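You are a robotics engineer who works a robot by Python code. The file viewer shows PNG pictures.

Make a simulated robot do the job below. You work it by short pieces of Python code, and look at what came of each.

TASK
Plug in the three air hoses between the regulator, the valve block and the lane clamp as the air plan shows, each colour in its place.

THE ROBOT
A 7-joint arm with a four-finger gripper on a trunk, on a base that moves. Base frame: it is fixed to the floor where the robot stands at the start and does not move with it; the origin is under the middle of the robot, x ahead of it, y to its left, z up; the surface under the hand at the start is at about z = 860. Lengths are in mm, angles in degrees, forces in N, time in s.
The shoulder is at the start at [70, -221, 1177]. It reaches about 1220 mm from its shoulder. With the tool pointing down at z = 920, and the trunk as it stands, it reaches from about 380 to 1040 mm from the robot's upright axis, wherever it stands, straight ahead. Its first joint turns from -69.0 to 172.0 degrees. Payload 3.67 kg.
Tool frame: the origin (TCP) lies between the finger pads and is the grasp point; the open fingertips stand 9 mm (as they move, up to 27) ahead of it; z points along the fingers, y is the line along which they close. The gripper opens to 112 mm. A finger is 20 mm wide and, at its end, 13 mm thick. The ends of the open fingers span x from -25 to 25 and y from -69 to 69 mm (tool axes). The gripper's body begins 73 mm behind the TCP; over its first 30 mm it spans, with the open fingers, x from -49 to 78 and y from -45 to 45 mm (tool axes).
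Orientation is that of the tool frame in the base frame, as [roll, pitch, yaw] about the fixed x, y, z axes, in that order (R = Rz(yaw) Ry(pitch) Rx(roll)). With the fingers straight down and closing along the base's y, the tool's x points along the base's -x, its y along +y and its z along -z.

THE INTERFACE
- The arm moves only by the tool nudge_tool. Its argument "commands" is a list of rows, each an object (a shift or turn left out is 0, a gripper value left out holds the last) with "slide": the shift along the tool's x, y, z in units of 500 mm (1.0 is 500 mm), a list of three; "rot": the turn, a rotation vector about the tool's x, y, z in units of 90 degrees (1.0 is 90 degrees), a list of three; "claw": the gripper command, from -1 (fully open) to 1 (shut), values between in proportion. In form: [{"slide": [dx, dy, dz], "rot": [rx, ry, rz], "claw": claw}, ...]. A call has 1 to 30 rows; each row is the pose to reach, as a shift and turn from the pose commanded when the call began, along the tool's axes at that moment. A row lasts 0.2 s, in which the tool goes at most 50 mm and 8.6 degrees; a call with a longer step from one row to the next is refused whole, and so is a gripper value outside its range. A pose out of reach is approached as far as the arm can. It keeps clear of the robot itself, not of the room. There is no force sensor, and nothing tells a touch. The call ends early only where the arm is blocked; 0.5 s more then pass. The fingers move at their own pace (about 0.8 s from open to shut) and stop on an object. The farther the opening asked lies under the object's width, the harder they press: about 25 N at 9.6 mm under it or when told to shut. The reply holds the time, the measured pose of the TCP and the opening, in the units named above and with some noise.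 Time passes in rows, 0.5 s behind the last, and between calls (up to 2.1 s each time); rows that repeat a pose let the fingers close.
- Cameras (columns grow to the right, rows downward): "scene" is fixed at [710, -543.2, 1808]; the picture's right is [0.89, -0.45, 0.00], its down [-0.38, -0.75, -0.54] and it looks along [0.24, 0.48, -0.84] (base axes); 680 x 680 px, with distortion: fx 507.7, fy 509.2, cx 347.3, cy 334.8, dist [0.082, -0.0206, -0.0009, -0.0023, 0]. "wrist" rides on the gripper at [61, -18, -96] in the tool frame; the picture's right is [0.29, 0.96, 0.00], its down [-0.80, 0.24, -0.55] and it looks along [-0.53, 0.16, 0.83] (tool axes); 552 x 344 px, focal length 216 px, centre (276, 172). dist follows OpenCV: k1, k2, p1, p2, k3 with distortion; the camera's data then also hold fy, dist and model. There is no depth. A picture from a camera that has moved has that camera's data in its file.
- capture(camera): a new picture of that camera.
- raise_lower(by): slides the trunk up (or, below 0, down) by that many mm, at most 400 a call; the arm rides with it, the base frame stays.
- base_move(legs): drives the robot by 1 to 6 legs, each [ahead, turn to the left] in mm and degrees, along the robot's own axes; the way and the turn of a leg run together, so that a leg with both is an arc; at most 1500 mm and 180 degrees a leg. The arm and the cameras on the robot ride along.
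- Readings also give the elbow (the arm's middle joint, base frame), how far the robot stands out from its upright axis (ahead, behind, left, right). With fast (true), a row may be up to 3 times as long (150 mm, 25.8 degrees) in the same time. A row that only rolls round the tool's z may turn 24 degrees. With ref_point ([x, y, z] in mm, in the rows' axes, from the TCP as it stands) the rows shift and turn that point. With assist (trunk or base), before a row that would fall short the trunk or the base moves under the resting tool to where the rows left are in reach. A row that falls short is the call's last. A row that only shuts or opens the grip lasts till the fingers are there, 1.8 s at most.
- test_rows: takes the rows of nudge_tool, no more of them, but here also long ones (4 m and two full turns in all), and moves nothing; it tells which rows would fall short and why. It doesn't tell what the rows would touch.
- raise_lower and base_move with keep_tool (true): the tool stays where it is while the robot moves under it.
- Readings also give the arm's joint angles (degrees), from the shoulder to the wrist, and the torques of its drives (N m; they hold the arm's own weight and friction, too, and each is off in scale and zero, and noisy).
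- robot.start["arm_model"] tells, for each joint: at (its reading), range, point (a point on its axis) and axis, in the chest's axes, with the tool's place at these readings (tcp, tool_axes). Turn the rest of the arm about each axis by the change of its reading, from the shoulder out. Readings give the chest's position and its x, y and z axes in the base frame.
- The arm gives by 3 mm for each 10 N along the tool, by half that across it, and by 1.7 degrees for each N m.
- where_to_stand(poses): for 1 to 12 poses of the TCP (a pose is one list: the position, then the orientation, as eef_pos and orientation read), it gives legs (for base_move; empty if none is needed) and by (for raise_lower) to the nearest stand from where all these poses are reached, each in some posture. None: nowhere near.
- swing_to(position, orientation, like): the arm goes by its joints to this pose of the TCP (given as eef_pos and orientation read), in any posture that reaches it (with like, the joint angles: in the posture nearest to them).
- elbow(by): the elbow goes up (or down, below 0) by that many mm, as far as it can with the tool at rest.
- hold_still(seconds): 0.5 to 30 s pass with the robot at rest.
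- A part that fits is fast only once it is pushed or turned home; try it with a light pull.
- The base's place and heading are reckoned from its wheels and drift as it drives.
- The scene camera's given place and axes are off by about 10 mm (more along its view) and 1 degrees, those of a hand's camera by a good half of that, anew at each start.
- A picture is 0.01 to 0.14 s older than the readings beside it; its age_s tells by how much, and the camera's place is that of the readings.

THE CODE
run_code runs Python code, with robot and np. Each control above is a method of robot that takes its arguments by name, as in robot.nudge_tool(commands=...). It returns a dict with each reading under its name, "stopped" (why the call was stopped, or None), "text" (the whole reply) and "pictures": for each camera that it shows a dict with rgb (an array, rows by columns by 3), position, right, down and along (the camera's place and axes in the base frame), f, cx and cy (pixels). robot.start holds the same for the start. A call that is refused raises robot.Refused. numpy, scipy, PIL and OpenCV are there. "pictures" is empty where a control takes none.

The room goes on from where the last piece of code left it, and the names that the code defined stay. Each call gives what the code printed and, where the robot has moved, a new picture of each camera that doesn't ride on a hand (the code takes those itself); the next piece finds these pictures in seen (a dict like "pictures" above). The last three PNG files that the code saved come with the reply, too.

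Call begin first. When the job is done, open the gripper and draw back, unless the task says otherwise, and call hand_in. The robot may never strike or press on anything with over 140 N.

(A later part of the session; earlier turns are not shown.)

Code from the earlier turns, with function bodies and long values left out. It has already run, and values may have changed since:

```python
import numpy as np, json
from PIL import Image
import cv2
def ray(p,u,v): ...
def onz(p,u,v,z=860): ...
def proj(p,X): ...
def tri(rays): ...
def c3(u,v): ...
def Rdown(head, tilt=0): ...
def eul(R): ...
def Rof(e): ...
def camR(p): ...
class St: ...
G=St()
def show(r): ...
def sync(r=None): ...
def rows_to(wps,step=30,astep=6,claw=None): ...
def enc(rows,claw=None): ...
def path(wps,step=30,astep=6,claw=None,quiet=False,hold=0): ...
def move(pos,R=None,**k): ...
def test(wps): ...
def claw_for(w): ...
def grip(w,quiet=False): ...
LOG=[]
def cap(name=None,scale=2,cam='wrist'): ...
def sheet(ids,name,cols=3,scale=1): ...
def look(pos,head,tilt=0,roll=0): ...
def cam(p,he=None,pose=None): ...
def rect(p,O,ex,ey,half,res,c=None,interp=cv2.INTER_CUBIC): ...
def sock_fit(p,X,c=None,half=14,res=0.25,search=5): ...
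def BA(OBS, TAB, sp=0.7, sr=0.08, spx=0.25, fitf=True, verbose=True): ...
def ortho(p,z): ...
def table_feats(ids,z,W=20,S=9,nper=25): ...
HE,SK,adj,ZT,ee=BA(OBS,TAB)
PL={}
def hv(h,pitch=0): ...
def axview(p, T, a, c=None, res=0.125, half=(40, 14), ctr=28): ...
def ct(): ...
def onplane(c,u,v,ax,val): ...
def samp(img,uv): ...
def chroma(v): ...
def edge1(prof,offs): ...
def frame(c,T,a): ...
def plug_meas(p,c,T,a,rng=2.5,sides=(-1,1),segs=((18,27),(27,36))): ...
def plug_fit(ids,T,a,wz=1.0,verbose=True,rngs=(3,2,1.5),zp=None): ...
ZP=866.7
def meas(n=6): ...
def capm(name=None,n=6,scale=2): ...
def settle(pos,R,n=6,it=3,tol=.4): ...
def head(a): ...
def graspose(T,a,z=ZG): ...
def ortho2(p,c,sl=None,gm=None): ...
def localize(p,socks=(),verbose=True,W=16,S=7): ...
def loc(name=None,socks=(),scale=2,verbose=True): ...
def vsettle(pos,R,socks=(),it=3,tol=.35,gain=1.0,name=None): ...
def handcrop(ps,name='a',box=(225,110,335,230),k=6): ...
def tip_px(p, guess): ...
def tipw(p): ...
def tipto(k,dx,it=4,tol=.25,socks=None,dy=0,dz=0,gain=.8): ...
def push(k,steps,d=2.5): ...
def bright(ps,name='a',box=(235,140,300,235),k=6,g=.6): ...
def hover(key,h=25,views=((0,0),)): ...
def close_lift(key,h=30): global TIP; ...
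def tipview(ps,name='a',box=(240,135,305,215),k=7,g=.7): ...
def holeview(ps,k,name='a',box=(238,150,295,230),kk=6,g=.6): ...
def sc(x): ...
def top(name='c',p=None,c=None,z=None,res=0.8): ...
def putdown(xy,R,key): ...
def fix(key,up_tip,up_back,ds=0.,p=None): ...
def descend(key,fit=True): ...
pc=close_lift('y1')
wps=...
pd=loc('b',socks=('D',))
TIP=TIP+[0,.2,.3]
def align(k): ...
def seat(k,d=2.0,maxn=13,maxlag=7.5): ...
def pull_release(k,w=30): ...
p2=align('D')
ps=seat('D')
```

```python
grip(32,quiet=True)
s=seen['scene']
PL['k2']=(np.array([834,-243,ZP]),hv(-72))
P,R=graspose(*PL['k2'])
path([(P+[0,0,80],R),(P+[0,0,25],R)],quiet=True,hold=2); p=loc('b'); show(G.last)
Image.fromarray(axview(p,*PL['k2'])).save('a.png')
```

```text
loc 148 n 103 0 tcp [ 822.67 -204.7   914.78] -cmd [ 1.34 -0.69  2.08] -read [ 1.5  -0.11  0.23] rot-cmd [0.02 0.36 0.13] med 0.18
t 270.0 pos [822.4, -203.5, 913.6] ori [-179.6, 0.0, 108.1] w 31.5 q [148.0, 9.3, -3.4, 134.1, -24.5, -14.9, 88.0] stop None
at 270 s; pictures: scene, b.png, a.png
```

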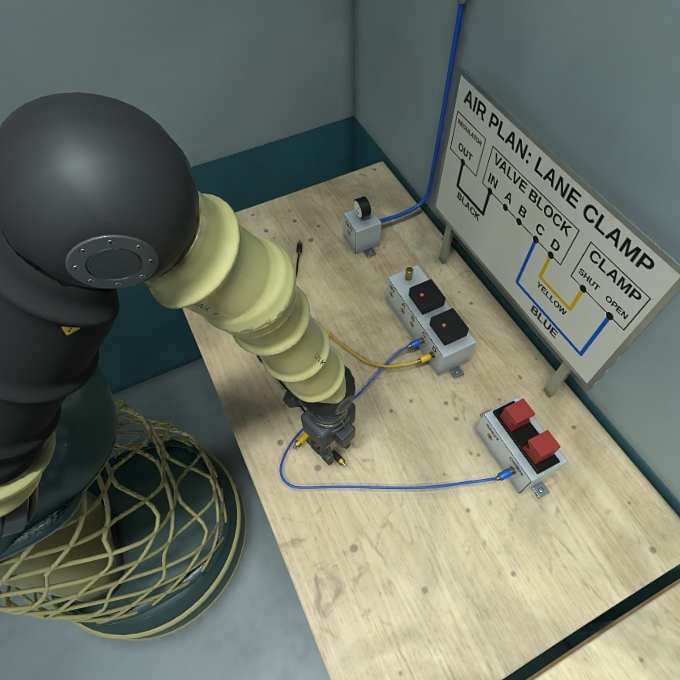

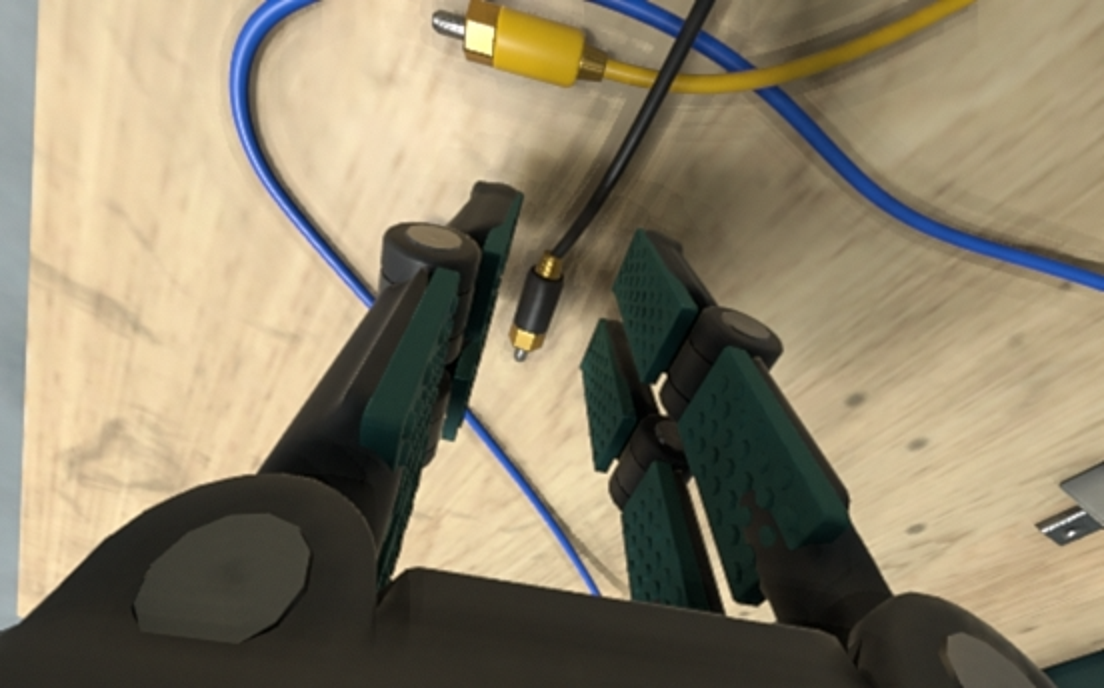

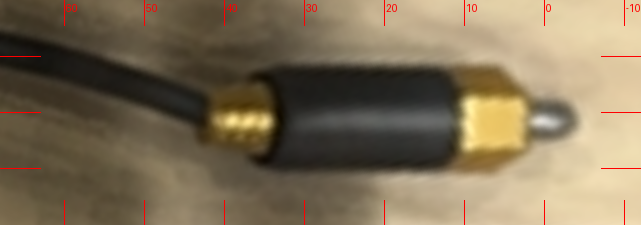

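```python
fix('k2',-.8,-.7,2.5)
descend('k2',fit=False)
pc=close_lift('k2')
wps=[([850,-170,990],Rdown(-60)),([940,-70,1010],Rdown(-25)),([990,70,990],Rdown(10)),([1000,48,935],Rdown(0))]
path(wps,step=20,astep=5,hold=2)
pd=loc('b',socks=('IN',)); tipview([pc,pd],'c')
```

```text
k2 [ 834.01 -245.63  866.7 ] -72.13641826486854
  loc 149 n 56 0 tcp [ 822.4  -206.17  890.35] -cmd [ 1.92 -0.39  0.93] -read [-0.12 -0.62  0.1 ] rot-cmd [0.   0.34 0.19] med 0.23
  loc 150 n 49 0 tcp [ 821.2  -206.61  888.9 ] -cmd [ 1.32 -0.51  1.83] -read [ 0.75 -0.74 -0.57] rot-cmd [0.03 0.31 0.19] med 0.2
  loc 151 n 50 0 tcp [ 822.11 -205.81  888.48] -cmd [1.74 0.18 2.14] -read [0.02 1.06 0.68] rot-cmd [0.09 0.31 0.2 ] med 0.2
in tool [-41.6   -0.93  21.66] [-1. -0. -0.]
t 272.8 pos [820.6, -206.2, 888.4] ori [-179.6, 0.0, 108.1] w 13.5 q [144.5, 8.6, -4.0, 133.8, -24.4, -11.6, 87.7] stop None
  loc 152 n 63 0 tcp [ 822.14 -206.25  888.29] -cmd [ 1.77 -0.26  1.95] -read [-0.12  0.86  0.73] rot-cmd [0.15 0.31 0.2 ] med 0.24
TIP [-41.2   -0.4   21.62] [-41.2   -0.84  21.42]
t 279.3 pos [1001.2, 45.5, 934.8] ori [179.8, 0.1, 180.0] w 13.5 q [133.5, 6.0, 27.9, 106.1, -39.4, -39.2, 48.7] stop None
   err [ 1.2 -2.5 -0.2] 0.22
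  socket IN rejected 23.759596106390184
  socket IN rejected 23.81591709473711
  loc 154 n 133 0 tcp [1001.91   47.48  936.01] -cmd [ 1.91 -0.52  1.01] -read [-0.45  1.22 -0.53] rot-cmd [ 0.25 -0.02 -0.09] med 0.19
at 279 s; pictures: scene, a.png, b.png, c.png
```

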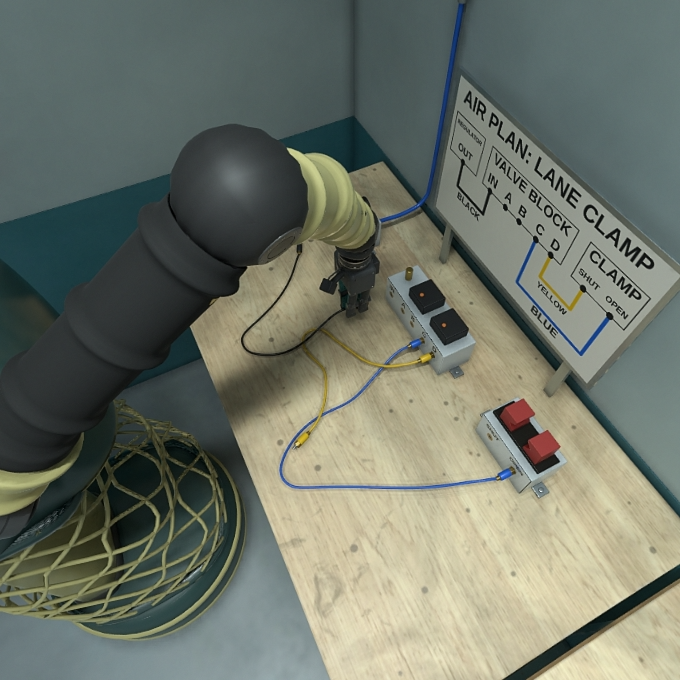

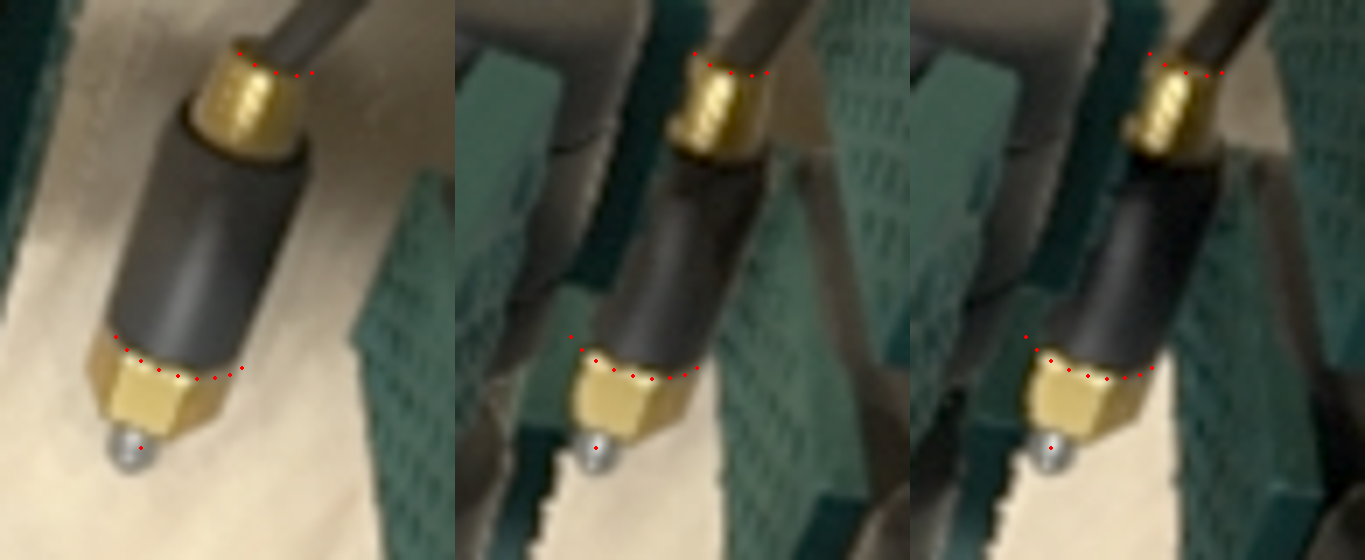

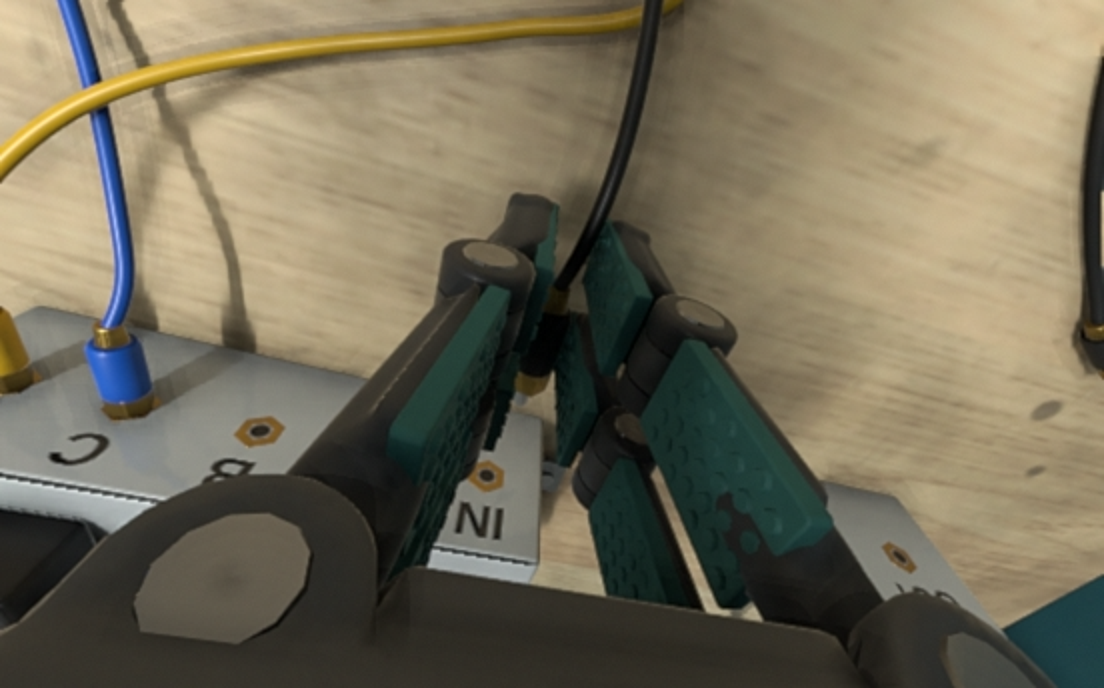

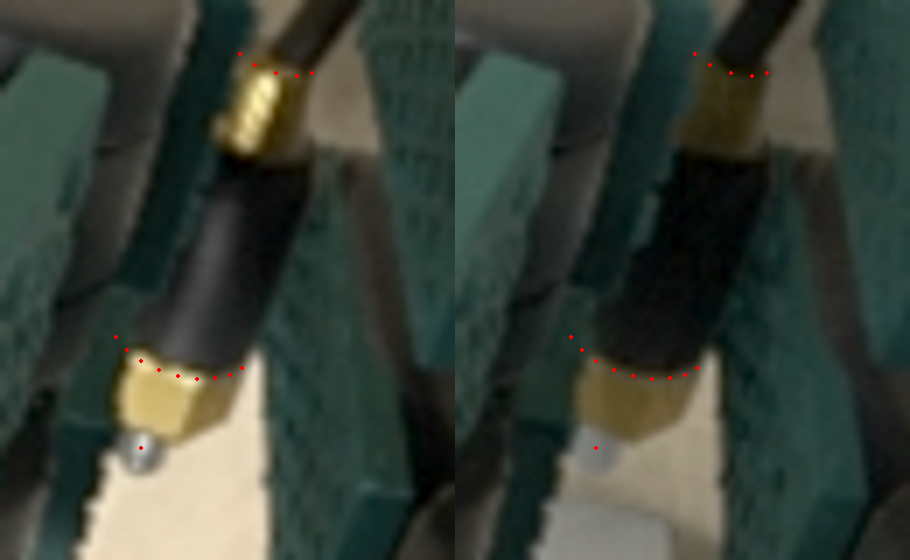

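```python
TIP=TIP+[-.2,.1,.3]
p2=align('IN')
ps=seat('IN')
holeview([p2,ps[1],ps[3],ps[-1]],'IN')
```

```text
loc 155 n 131 0 tcp [1039.11   46.74  926.03] -cmd [ 1.91 -0.11  0.74] -read [-0.89  0.5   0.65] rot-cmd [ 0.16  0.02 -0.05] med 0.19
   tip err [ 0.02 -0.41  0.31]
  loc 156 n 134 0 tcp [1038.93   46.07  926.53] -cmd [ 1.72 -0.45  0.98] -read [ 0.34  0.35 -0.48] rot-cmd [ 0.22  0.01 -0.06] med 0.21
   tip err [ 0.19  0.24 -0.19]
  loc 157 n 125 0 tcp [1051.3    46.9   926.64] -cmd [2.39 0.13 1.29] -read [ 0.42 -0.03  0.59] rot-cmd [ 0.24  0.12 -0.09] med 0.22
   tip err [-0.64 -0.57 -0.23]
  loc 158 n 127 0 tcp [1050.82   46.16  926.36] -cmd [ 2.29 -0.26  1.14] -read [ 0.54 -1.19  0.91] rot-cmd [ 0.22  0.11 -0.07] med 0.21
   tip err [-0.16  0.16  0.05]
free offset 2.1343020598563576
  tip-socket [-2.83 -0.32 -0.61] tcp-cmd [ 0.8  -0.44  0.56] rot [ 0.22  0.08 -0.05] tq [46.26, 4.39, 8.77, -10.89, -0.08, 0.24, 0.26] 13.5
  tip-socket [-0.47 -0.31  0.04] tcp-cmd [ 1.21 -0.39  1.31] rot [ 0.19  0.23 -0.07] tq [46.18, 2.35, 8.05, -11.06, -0.4, 0.68, 0.15] 13.5
  tip-socket [ 0.69 -0.28  0.08] tcp-cmd [ 0.36 -0.32  1.33] rot [ 0.18  0.19 -0.13] tq [46.34, 3.75, 8.79, -13.07, -0.46, 0.81, 0.19] 13.5
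  tip-socket [ 2.25 -0.29  0.16] tcp-cmd [-0.04 -0.24  1.49] rot [ 0.11  0.3  -0.21] tq [47.9, 4.31, 8.07, -13.03, -0.58, 1.22, 0.07] 13.5
  tip-socket [ 3.   -0.29  0.16] tcp-cmd [-1.18 -0.19  1.7 ] rot [ 0.03  0.6  -0.25] tq [48.19, 4.69, 7.24, -16.04, -1.08, 1.97, 0.27] 13.5
  tip-socket [ 3.94 -0.28  0.18] tcp-cmd [-2.19 -0.25  1.81] rot [ 0.04  0.72 -0.14] tq [48.26, 5.12, 7.66, -18.2, -1.5, 2.27, 0.19] 13.5
  tip-socket [ 6.57 -0.23  0.3 ] tcp-cmd [-1.59 -0.2   1.86] rot [ 0.05  0.62 -0.16] tq [48.28, 4.37, 7.44, -16.6, -1.22, 1.81, 0.22] 13.5
  tip-socket [ 7.86 -0.27  0.23] tcp-cmd [-2.33 -0.24  1.74] rot [ 0.04  0.55 -0.14] tq [47.08, 4.32, 6.87, -16.2, -1.13, 2.15, 0.1] 13.5
  tip-socket [ 8.49 -0.26  0.12] tcp-cmd [-3.66 -0.28  1.71] rot [ 0.04  0.67 -0.09] tq [50.31, 5.29, 7.08, -21.81, -2.18, 3.74, 0.18] 13.5
  tip-socket [ 8.48 -0.27  0.12] tcp-cmd [-5.6  -0.26  1.81] rot [ 0.01  0.82 -0.11] tq [50.02, 6.58, 6.05, -22.65, -2.55, 4.01, 0.27] 13.5
at 289 s; pictures: scene, a.png
```

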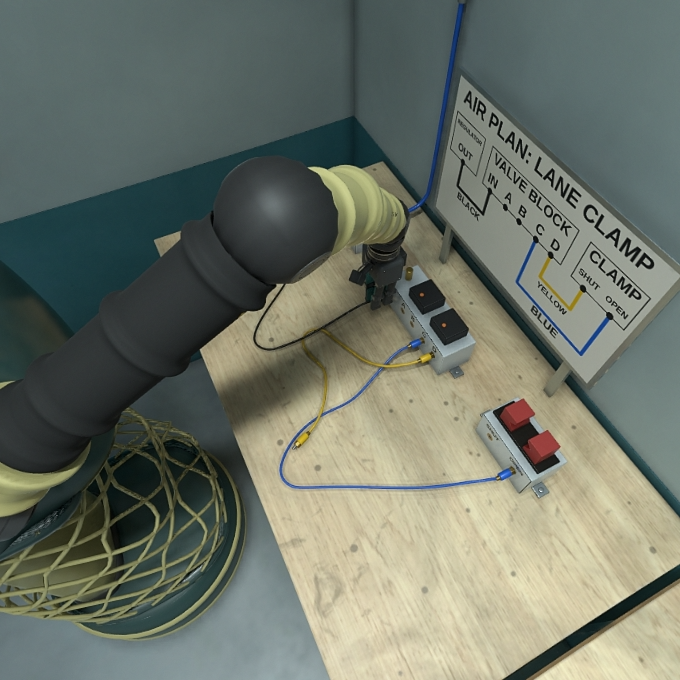

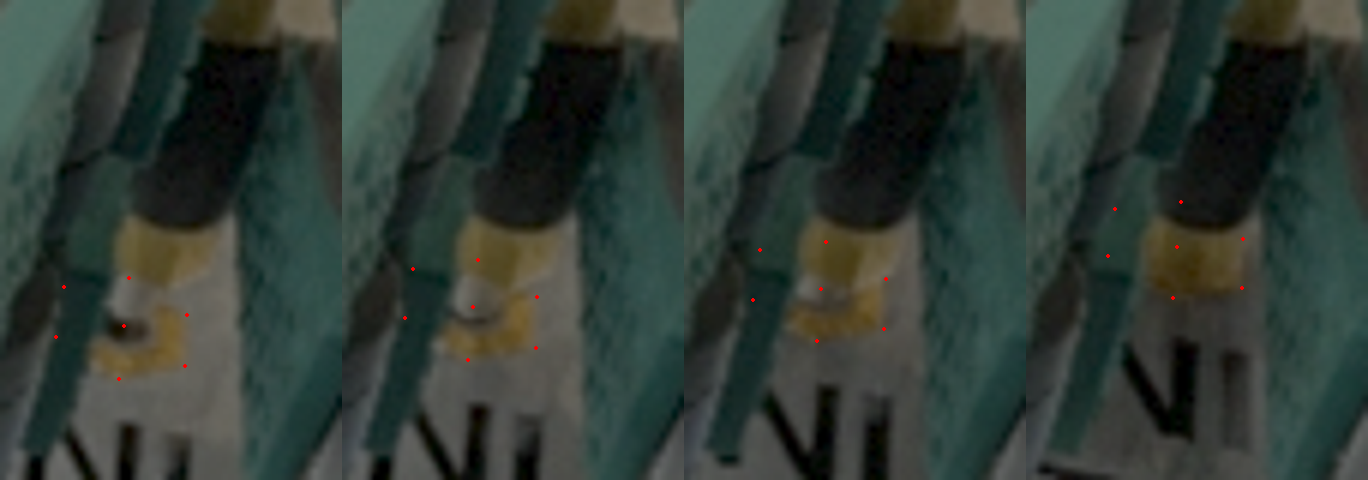

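```python
pull_release('IN',32)
path([([990,150,1000],Rdown(30)),([965,280,960],Rdown(60))],quiet=True,hold=2)
p=loc('c'); show(G.last)
```

```text
tip-socket [ 8.37 -0.31  0.25] tcp-cmd [ 1.79 -0.3   1.53] rot [ 0.1   0.23 -0.16] tq [44.07, 2.16, 7.89, -10.25, -0.11, 0.01, 0.22] 13.5
  tip-socket [ 8.36 -0.27  0.34] tcp-cmd [ 4.16 -0.25  1.39] rot [ 0.08 -0.09 -0.17] tq [43.24, 2.51, 9.43, -8.58, 0.47, -0.55, 0.04] 13.5
moved under pull -0.127508554995984
t 291.3 pos [1062.0, 47.4, 925.0] ori [-179.9, -0.2, -179.9] w 31.7 q [128.2, 6.5, 29.0, 96.7, -39.4, -44.0, 44.9] stop None
  loc 171 n 106 0 tcp [1062.87   47.18  926.01] -cmd [2.08 0.76 0.79] -read [0.16 0.72 0.43] rot-cmd [0.1  0.22 0.16] med 0.2
  loc 172 n 148 0 tcp [1041.33   44.88  985.35] -cmd [ 3.54 -1.55  0.14] -read [-0.36 -2.18 -0.8 ] rot-cmd [0.16 0.2  0.18] med 0.18
  loc 173 n 105 0 tcp [967.1  279.17 960.36] -cmd [ 2.1  -0.83  0.36] -read [-0.21  0.66  0.1 ] rot-cmd [-0.16  0.16 -0.16] med 0.2
t 296.7 pos [966.3, 278.6, 959.0] ori [179.9, -0.2, -120.2] w 31.7 q [125.0, -3.9, 49.0, 94.4, -48.2, -52.7, 10.3] stop None
at 297 s; pictures: scene, b.png, a.png, c.png
```

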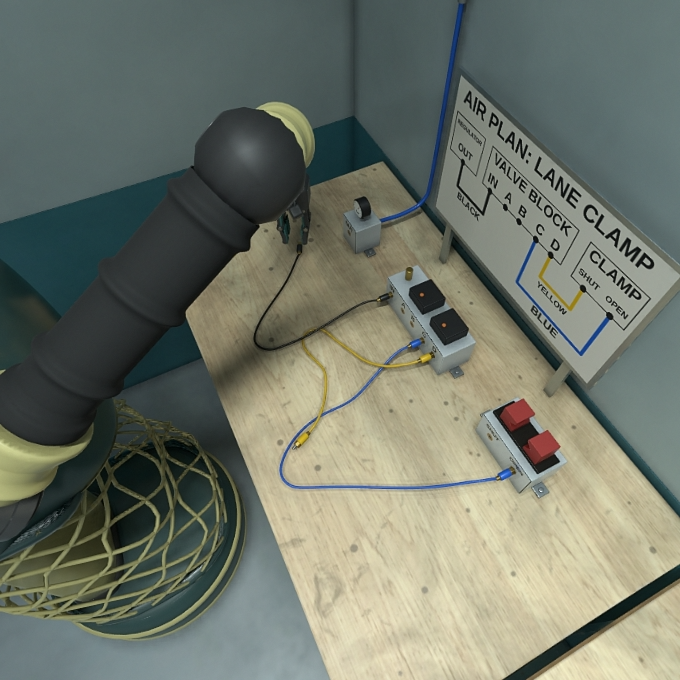

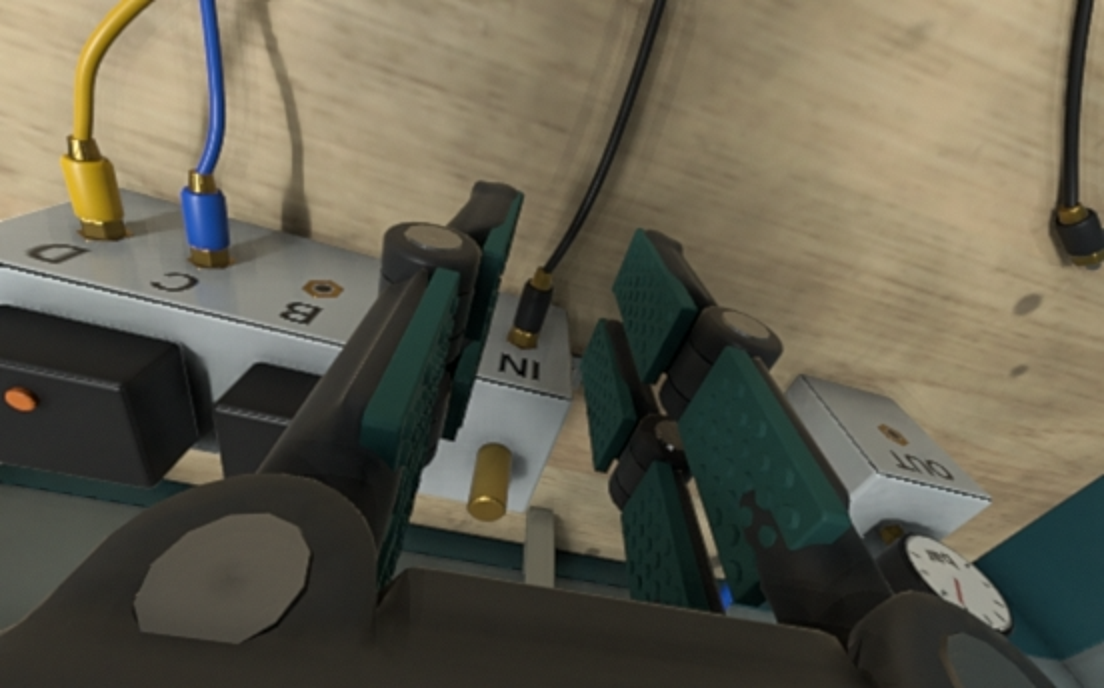

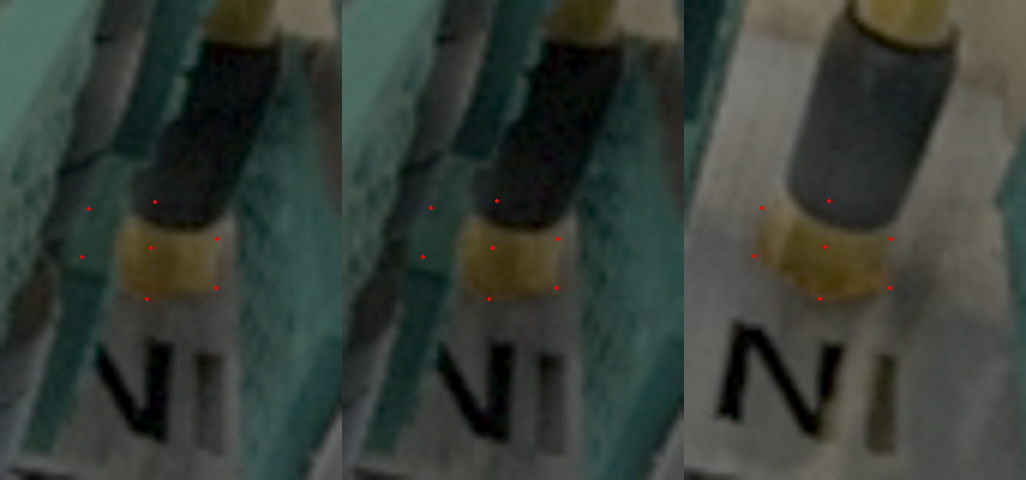

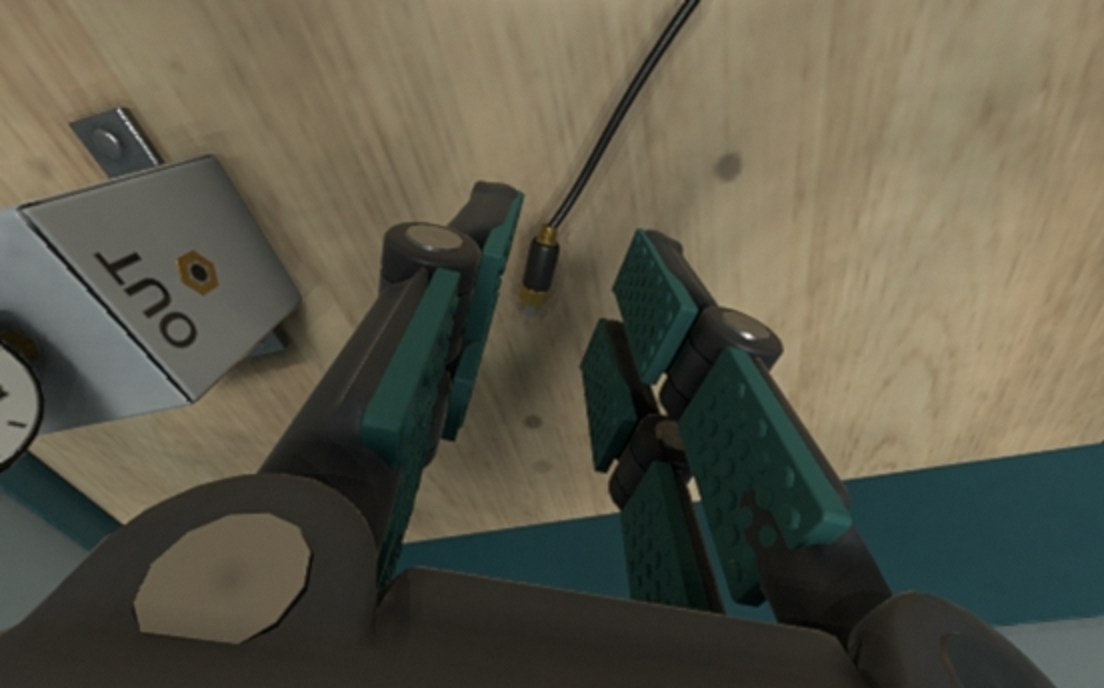

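```python
def frompx(p,tip,back,sc=2):
    T=onz(cam(p),tip[0]/sc-.25,tip[1]/sc-.25,ZP);B=onz(cam(p),back[0]/sc-.25,back[1]/sc-.25,ZP+2);B[2]=ZP
    a=(T-B)/np.linalg.norm(T-B); print(T,head(a),np.linalg.norm(T-B)); return T,a
PL['k1']=frompx(p,(529,313),(550,226))
def hover2(key,h=25):
    P,R=graspose(*PL[key]); move(P+[0,0,h],R,hold=2,quiet=True); p=loc('b'); show(G.last)
    Image.fromarray(axview(p,*PL[key])).save('a.png'); return p
p=hover2('k1')
```

```text
[989.3  320.23 866.7 ] 63.40273425827615 44.87356290807415
  loc 174 n 70 0 tcp [973.76 283.64 913.86] -cmd [2.81 0.06 1.16] -read [-0.17 -0.22  1.35] rot-cmd [ 0.04  0.45 -0.05] med 0.28
t 297.9 pos [973.6, 283.4, 912.3] ori [179.6, -0.1, -116.6] w 31.7 q [121.2, -5.2, 47.6, 92.9, -50.6, -50.4, 7.6] stop None
at 298 s; pictures: scene, b.png, a.png
```

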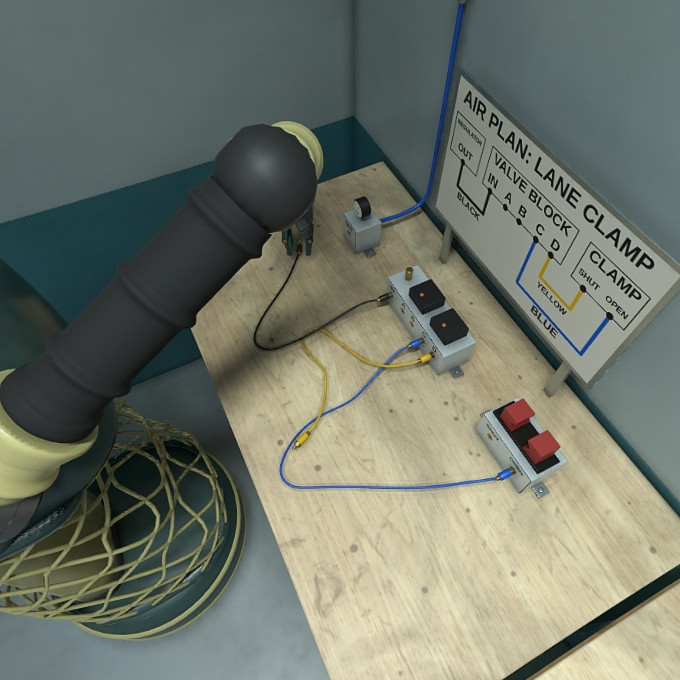

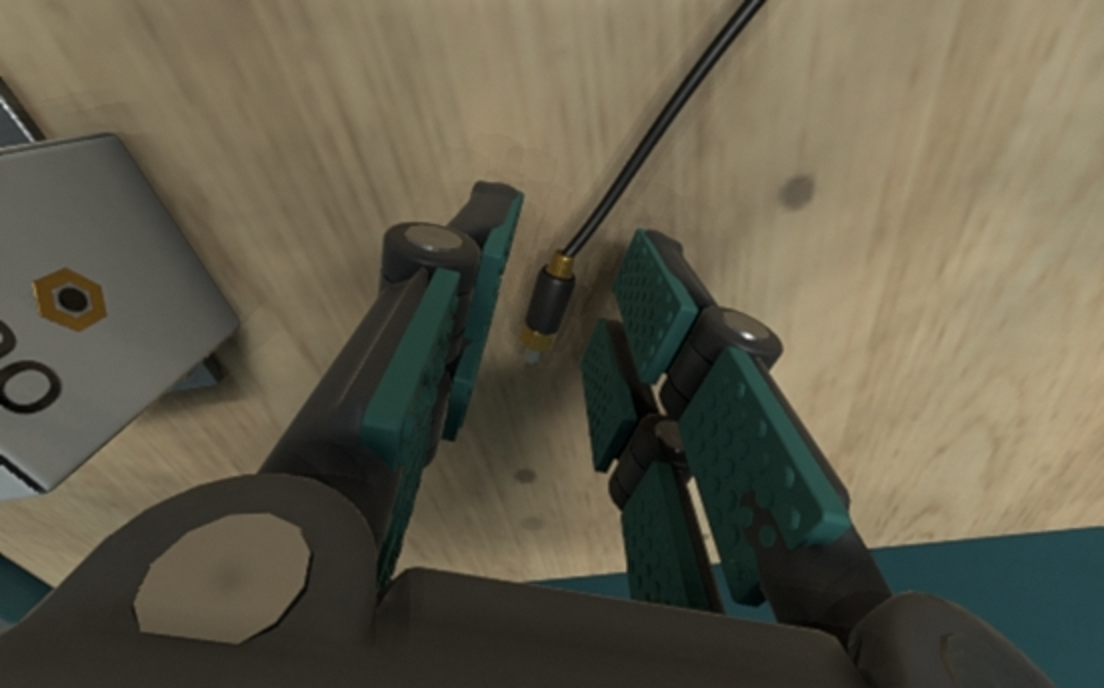

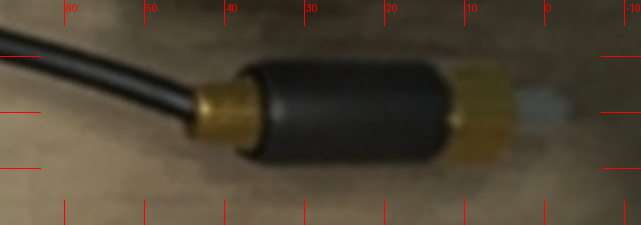

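```python
fix('k1',.3,.1,1.3)
descend('k1',fit=False)
pc=close_lift('k1')
wps=[([985,270,935],Rdown(30)),([1005,254,932],Rdown(0))]
path(wps,step=20,astep=5,hold=2)
pd=loc('b',socks=('OUT',)); tipview([pc,pd],'c')
```

```text
k1 [989.61 321.53 866.7 ] 63.67556924134426
  loc 175 n 36 0 tcp [970.26 285.83 891.45] -cmd [2.   0.93 1.11] -read [ 0.35 -0.11  0.71] rot-cmd [0.12 0.47 0.21] med 0.39
  loc 176 n 33 0 tcp [971.14 283.71 888.39] -cmd [ 2.07 -0.33  1.5 ] -read [-0.19  0.24  0.59] rot-cmd [0.24 0.41 0.19] med 0.38
  loc 177 n 28 0 tcp [970.81 284.87 888.36] -cmd [ 1.79 -0.17  1.78] -read [-0.09  1.23  0.25] rot-cmd [0.18 0.41 0.18] med 0.34
in tool [-41.21  -0.89  21.64] [-1. -0. -0.]
t 300.8 pos [970.4, 284.9, 886.9] ori [179.5, 0.1, -116.1] w 14.2 q [119.6, -6.1, 46.5, 92.9, -51.9, -48.7, 8.2] stop None
  loc 178 n 36 0 tcp [970.96 284.87 887.99] -cmd [ 1.94 -0.17  1.42] -read [-0.1   1.33  0.18] rot-cmd [0.18 0.4  0.21] med 0.38
TIP [-41.14  -0.4   21.48] [-41.14  -0.77  21.28]
t 304.9 pos [1005.7, 255.0, 932.5] ori [180.0, 0.0, -179.8] w 13.5 q [128.5, -10.0, 36.9, 91.4, -32.8, -45.2, 55.8] stop None
   err [0.7 1.  0.5] 0.2
  loc 180 n 155 1 tcp [1006.28  254.75  933.11] -cmd [1.28 0.75 1.11] -read [0.69 0.98 0.04] rot-cmd [0.1  0.08 0.1 ] med 0.2
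at 305 s; pictures: scene, a.png, b.png, c.png
```

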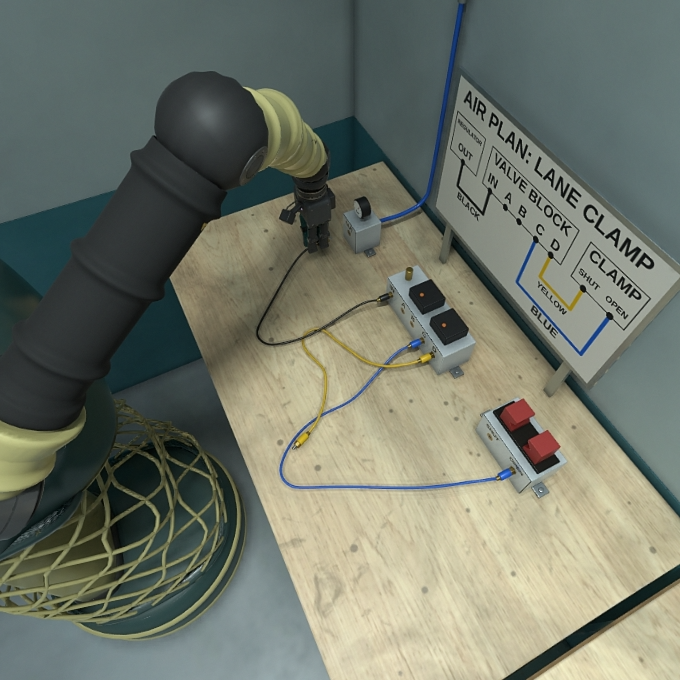

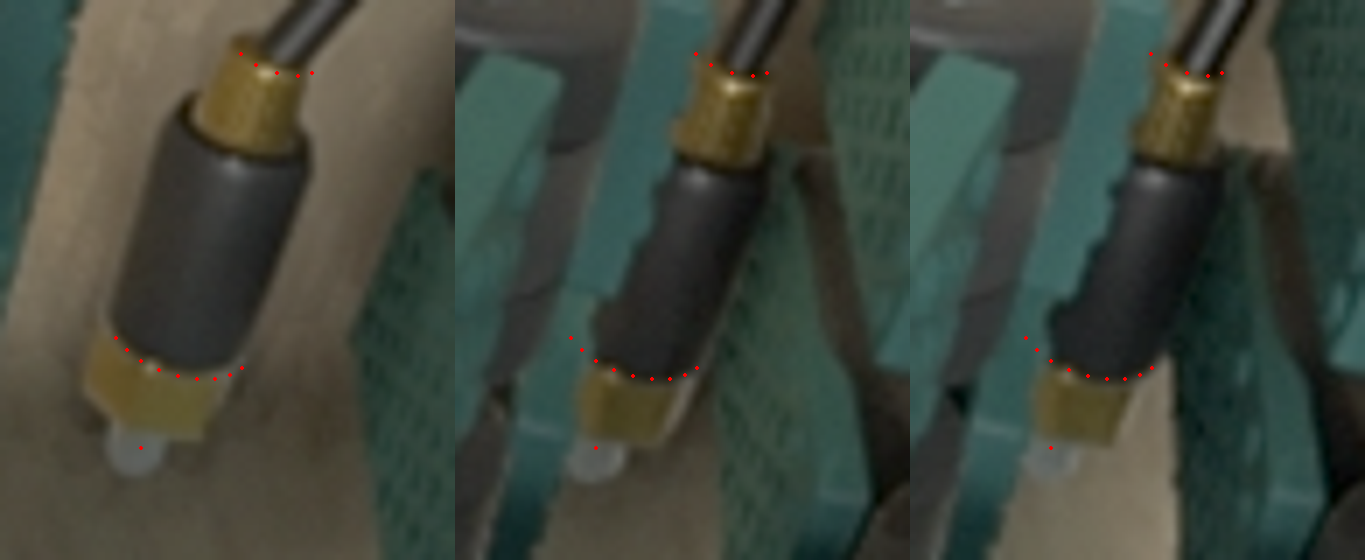

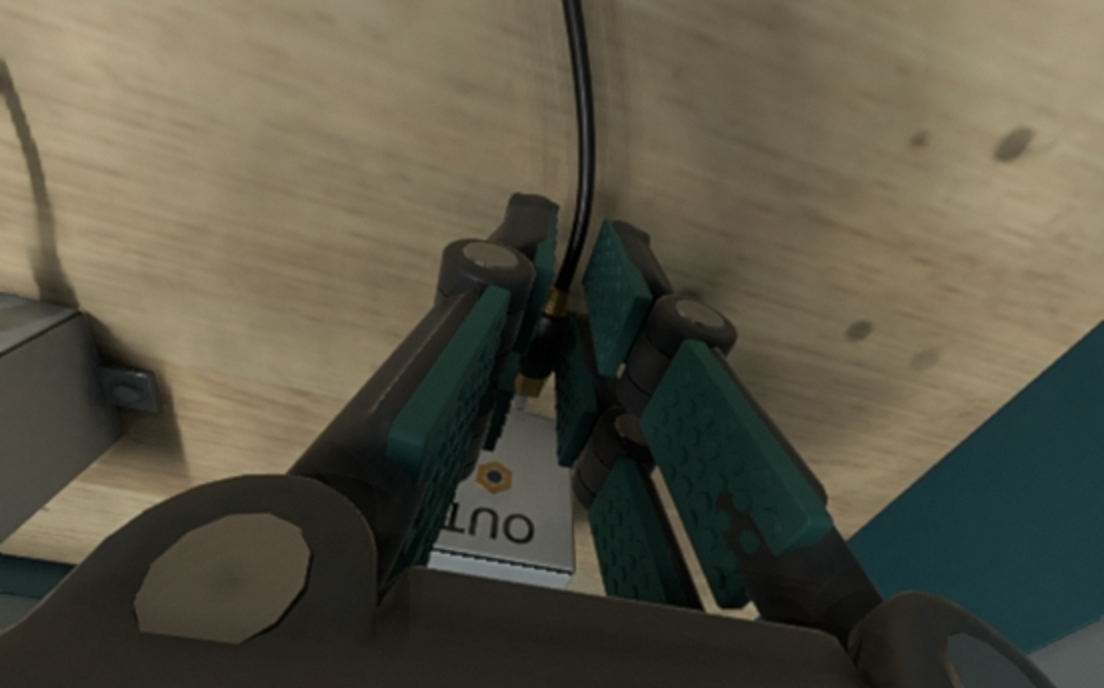

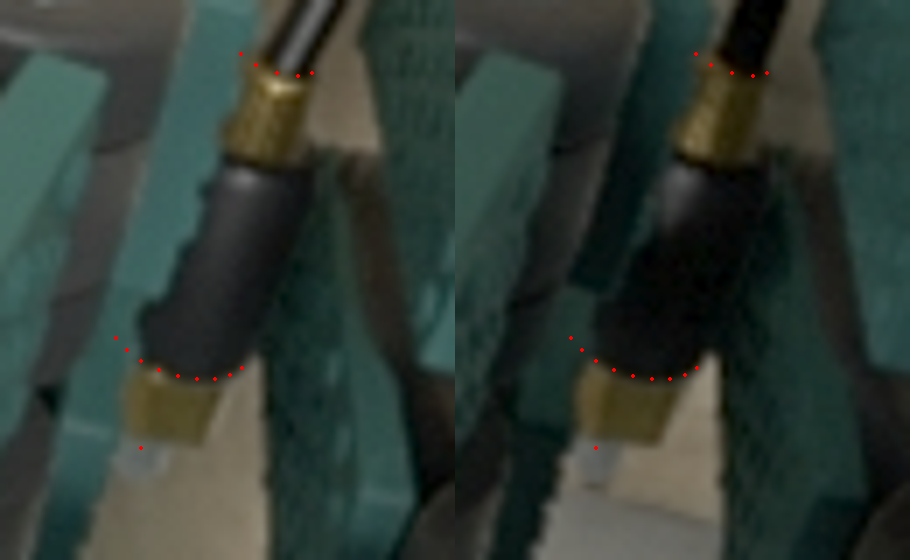

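```python
TIP=np.array([-42.0,-.2,21.6])
p2=align('OUT')
ps=seat('OUT')
holeview([p2,ps[1],ps[3],ps[-1]],'OUT')
```

```text
loc 181 n 98 0 tcp [1039.12  254.8   925.41] -cmd [ 1.6  -0.71  0.38] -read [ 0.24 -0.13 -0.06] rot-cmd [ 0.15 -0.01  0.19] med 0.21
   tip err [-0.35  1.38  0.67]
  loc 182 n 102 0 tcp [1038.82  256.27  926.35] -cmd [ 1.59 -0.34  0.79] -read [-0.32  1.26  0.2 ] rot-cmd [0.13 0.08 0.19] med 0.18
   tip err [-0.03 -0.08 -0.22]
  loc 183 n 79 0 tcp [1050.61  256.2   926.03] -cmd [ 1.9  -0.33  0.68] -read [-0.05  0.25  1.45] rot-cmd [0.09 0.06 0.16] med 0.22
   tip err [-0.32  0.02  0.1 ]
free offset 1.7447582297558029
  tip-socket [-0.86 -0.23  0.32] tcp-cmd [ 2.22 -0.55  1.1 ] rot [0.12 0.07 0.18] tq [46.94, 11.18, 6.78, -12.05, -0.16, 0.28, 0.23] 13.5
  tip-socket [ 0.14 -0.25  0.2 ] tcp-cmd [ 1.21 -0.61  0.98] rot [0.14 0.06 0.21] tq [46.78, 13.13, 7.94, -14.34, -0.31, 0.44, 0.07] 13.5
  tip-socket [ 1.49 -0.25  0.17] tcp-cmd [ 0.61 -0.53  1.01] rot [0.09 0.15 0.11] tq [46.78, 12.94, 6.61, -14.25, -0.72, 0.85, 0.31] 13.5
  tip-socket [ 3.33 -0.25  0.22] tcp-cmd [ 0.53 -0.43  1.22] rot [0.05 0.37 0.01] tq [46.57, 11.53, 5.61, -14.02, -0.77, 1.4, 0.16] 13.5
  tip-socket [ 3.68 -0.33  0.17] tcp-cmd [-1.01 -0.53  1.39] rot [0.05 0.66 0.04] tq [47.94, 13.91, 6.31, -17.97, -1.35, 1.56, 0.02] 13.5
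  tip-socket [ 4.44 -0.29  0.11] tcp-cmd [-2.25 -0.47  1.33] rot [0.03 0.66 0.03] tq [46.47, 14.53, 4.89, -17.91, -1.7, 2.26, 0.1] 13.5
  tip-socket [ 6.59 -0.26  0.22] tcp-cmd [-2.14 -0.47  1.35] rot [0.03 0.54 0.06] tq [47.42, 12.46, 4.83, -16.95, -1.5, 2.02, 0.0] 13.5
  tip-socket [ 8.76 -0.31  0.01] tcp-cmd [-1.95 -0.48  1.2 ] rot [-0.01  0.63  0.03] tq [47.3, 13.5, 5.16, -18.12, -1.57, 2.34, 0.0] 13.5
  tip-socket [ 8.79 -0.36  0.02] tcp-cmd [-3.86 -0.52  1.32] rot [-0.04  0.77  0.02] tq [49.49, 15.18, 4.18, -20.5, -2.37, 3.38, 0.19] 13.5
at 313 s; pictures: scene, a.png
```

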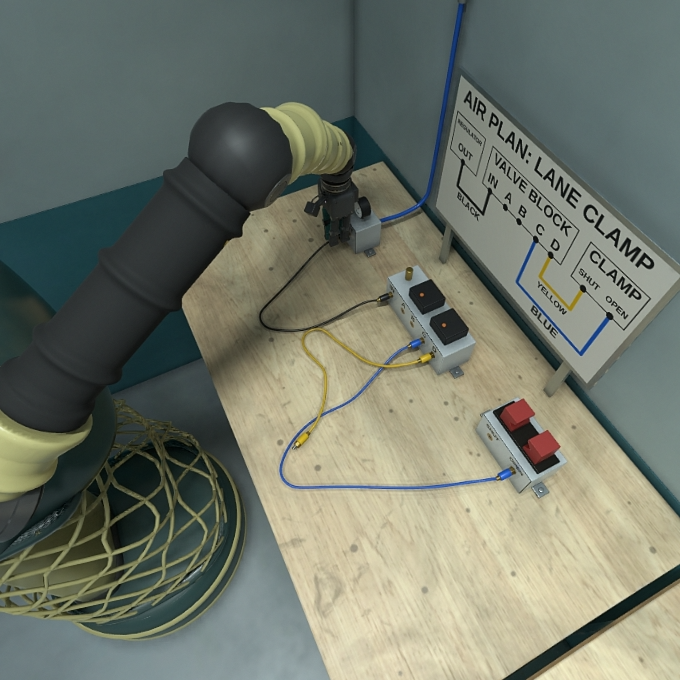

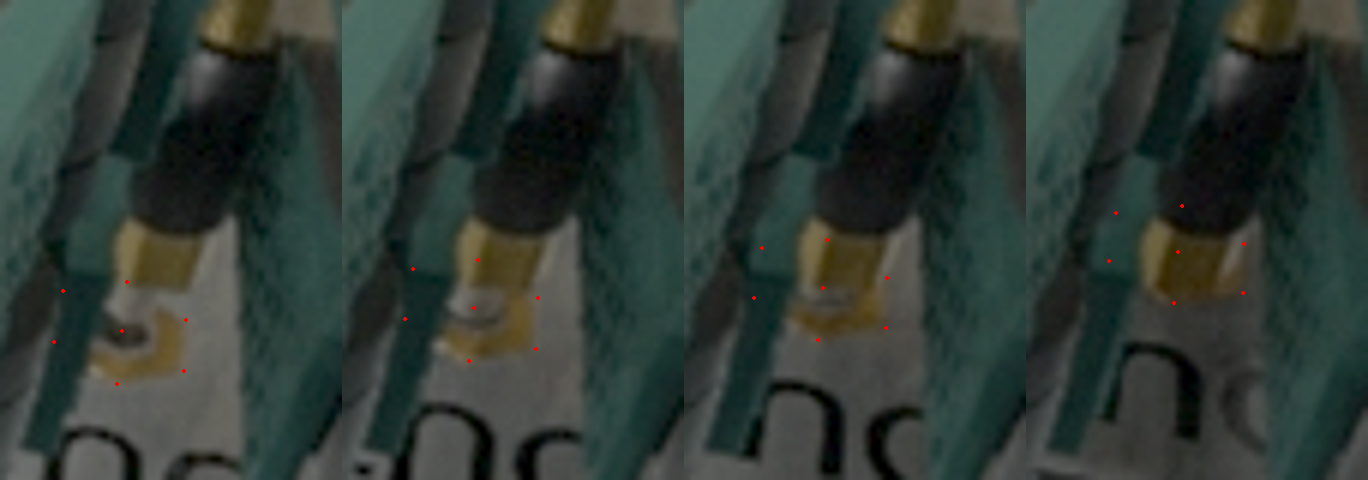

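```python
pull_release('OUT',32)
path([([980,200,1010],Rdown(0)),([860,-80,1000],Rdown(-50)),([790,-185,935],Rdown(-95))],quiet=True,hold=2)
p=loc('b'); show(G.last)
def patch(p,ctr,half=70,res=.2,z=None,name='c'):
    im,_=rect(p,[*ctr,z or ZT+4],[0,-1,0],[-1,0,0],half,res); im=im.copy()
    for y in range(int(np.ceil((ctr[1]-half)/20))*20,int(ctr[1]+half),20):
        u=int((ctr[1]+half-y)/res); cv2.line(im,(u,0),(u,im.shape[0]),(255,80,80),1); cv2.putText(im,str(y),(u+2,12),0,.45,(255,0,0))
    for x in range(int(np.ceil((ctr[0]-half)/20))*20,int(ctr[0]+half),20):
        v=int((ctr[0]+half-x)/res); cv2.line(im,(0,v),(im.shape[1],v),(255,80,80),1); cv2.putText(im,str(x),(0,v-2),0,.45,(255,0,0))
    Image.fromarray(im).save(name+'.png')
patch(p,(800,-140),half=80)
```

```text
tip-socket [ 8.67 -0.25  0.21] tcp-cmd [ 1.45 -0.39  1.18] rot [ 0.02  0.32 -0.03] tq [46.43, 12.71, 5.91, -14.05, -0.78, 0.38, 0.1] 13.5
  tip-socket [ 8.7  -0.3   0.18] tcp-cmd [ 3.9  -0.56  1.  ] rot [0.15 0.11 0.06] tq [44.74, 10.16, 7.57, -11.28, 0.32, -0.5, 0.19] 13.5
moved under pull -0.09332967153500249
t 315.3 pos [1063.9, 255.3, 924.6] ori [179.9, -0.2, -179.7] w 31.8 q [123.6, -9.8, 36.2, 82.3, -33.0, -49.7, 51.7] stop None
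  loc 195 n 50 0 tcp [1063.97  255.29  924.54] -cmd [ 2.86 -1.24 -0.8 ] -read [0.78 0.2  0.35] rot-cmd [0.15 0.23 0.15] med 0.24
  loc 196 n 112 0 tcp [1040.56  256.32  985.89] -cmd [ 2.45 -0.21  0.55] -read [-0.43  0.58  0.98] rot-cmd [0.12 0.31 0.11] med 0.14
  loc 197 n 143 0 tcp [ 793.43 -185.12  937.09] -cmd [ 3.43 -0.12  2.09] -read [ 0.28 -0.82  0.26] rot-cmd [0.08 0.19 0.01] med 0.17
t 322.8 pos [792.1, -184.2, 937.2] ori [-179.6, 0.0, 85.0] w 31.8 q [152.0, 5.1, -3.4, 138.4, -12.0, -13.9, 101.3] stop None
at 323 s; pictures: scene, a.png, b.png, c.png
```

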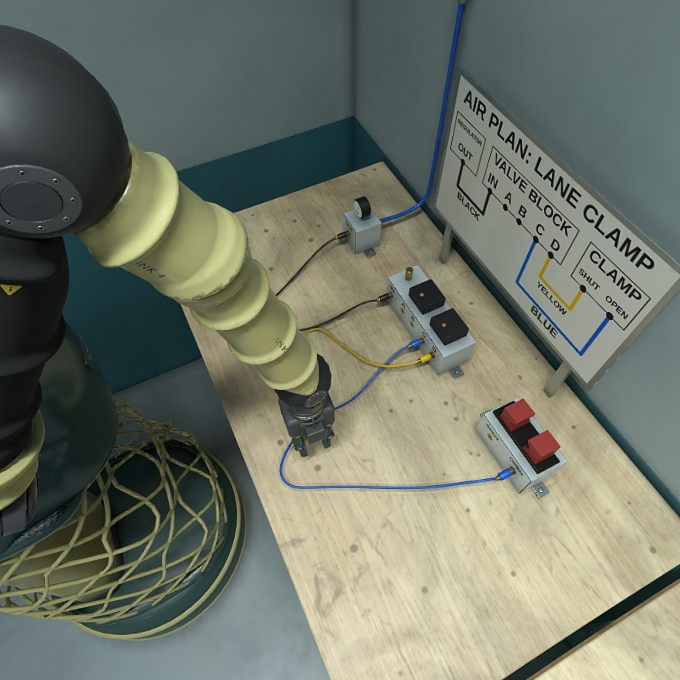

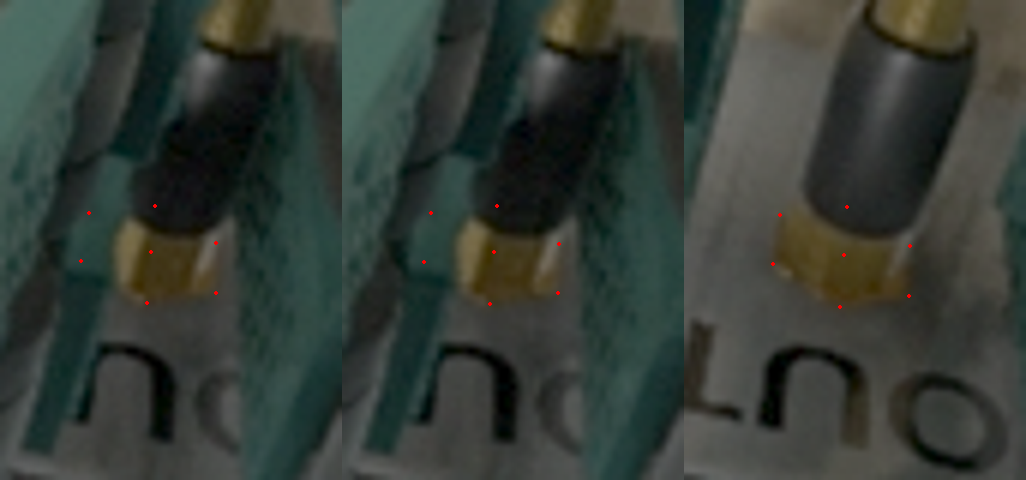

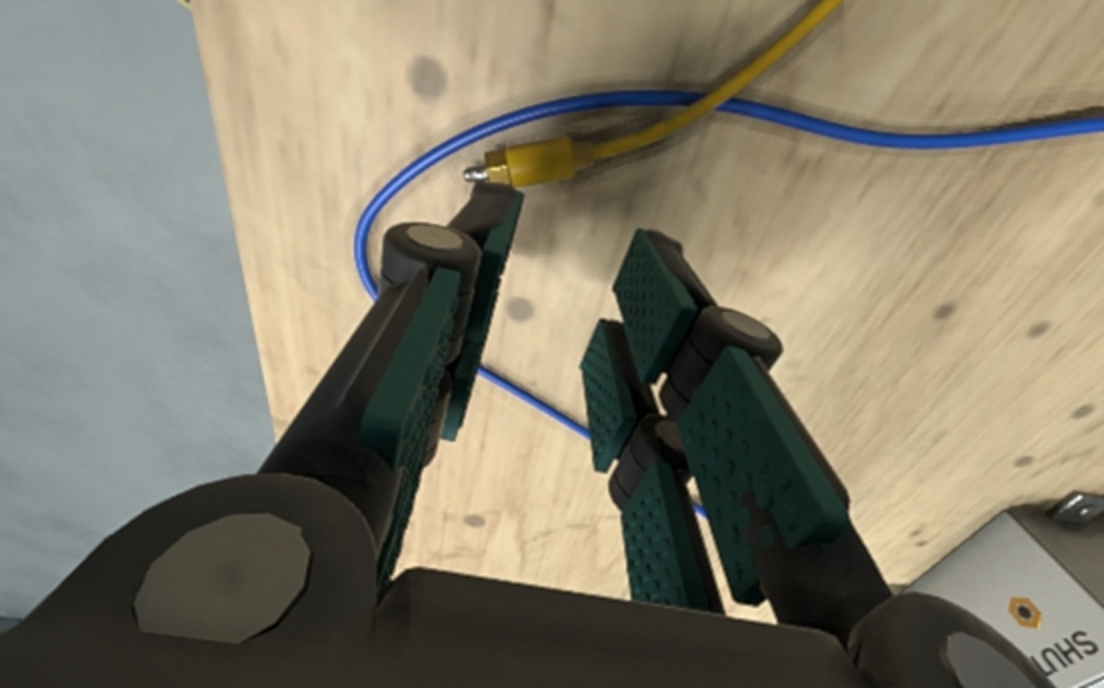

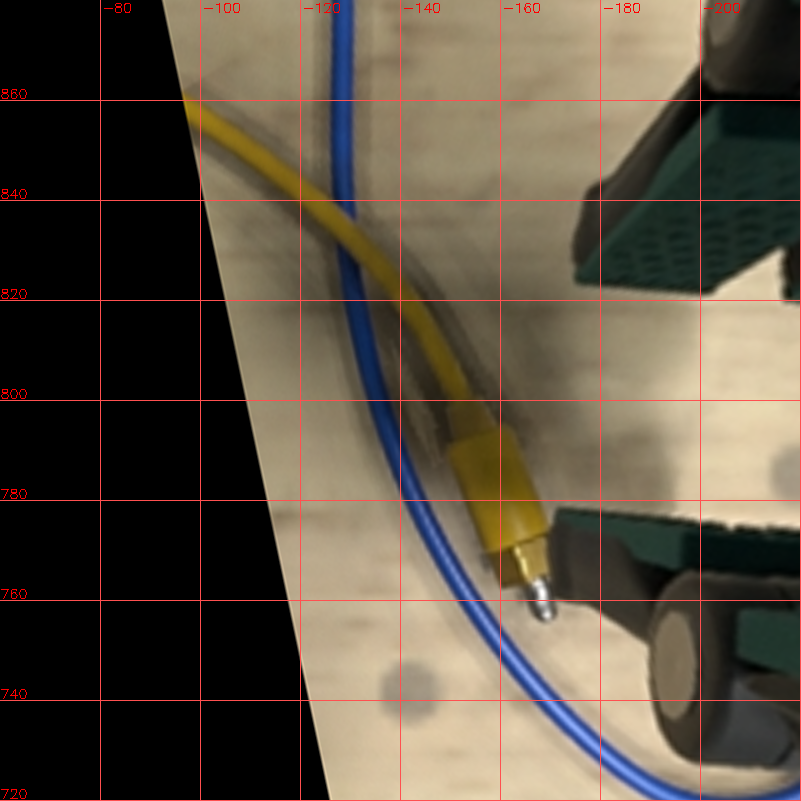

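```python
PL['y2']=plug_fit([p['id']],np.array([757.,-167.,ZP]),hv(-158))
Image.fromarray(axview(p,*PL['y2'])).save('c.png')
P,R=graspose(*PL['y2']); print(P)
test([(G.pos,Rdown(-130)),(P+[0,0,25],R),(P+[0,0,5],R),(P+[12,-40,5],Rdown(-140))])
```

```text
plug T [ 756.59 -169.17  866.71] head -157.6 pitch 0.0 dr -0.01 res [-0.4  0.4  0.4 -0.4 -0.   0.   0.  -0. ]
[ 794.49 -153.55  887.7 ]
every row is in reach
at 323 s; pictures: scene, c.png
```

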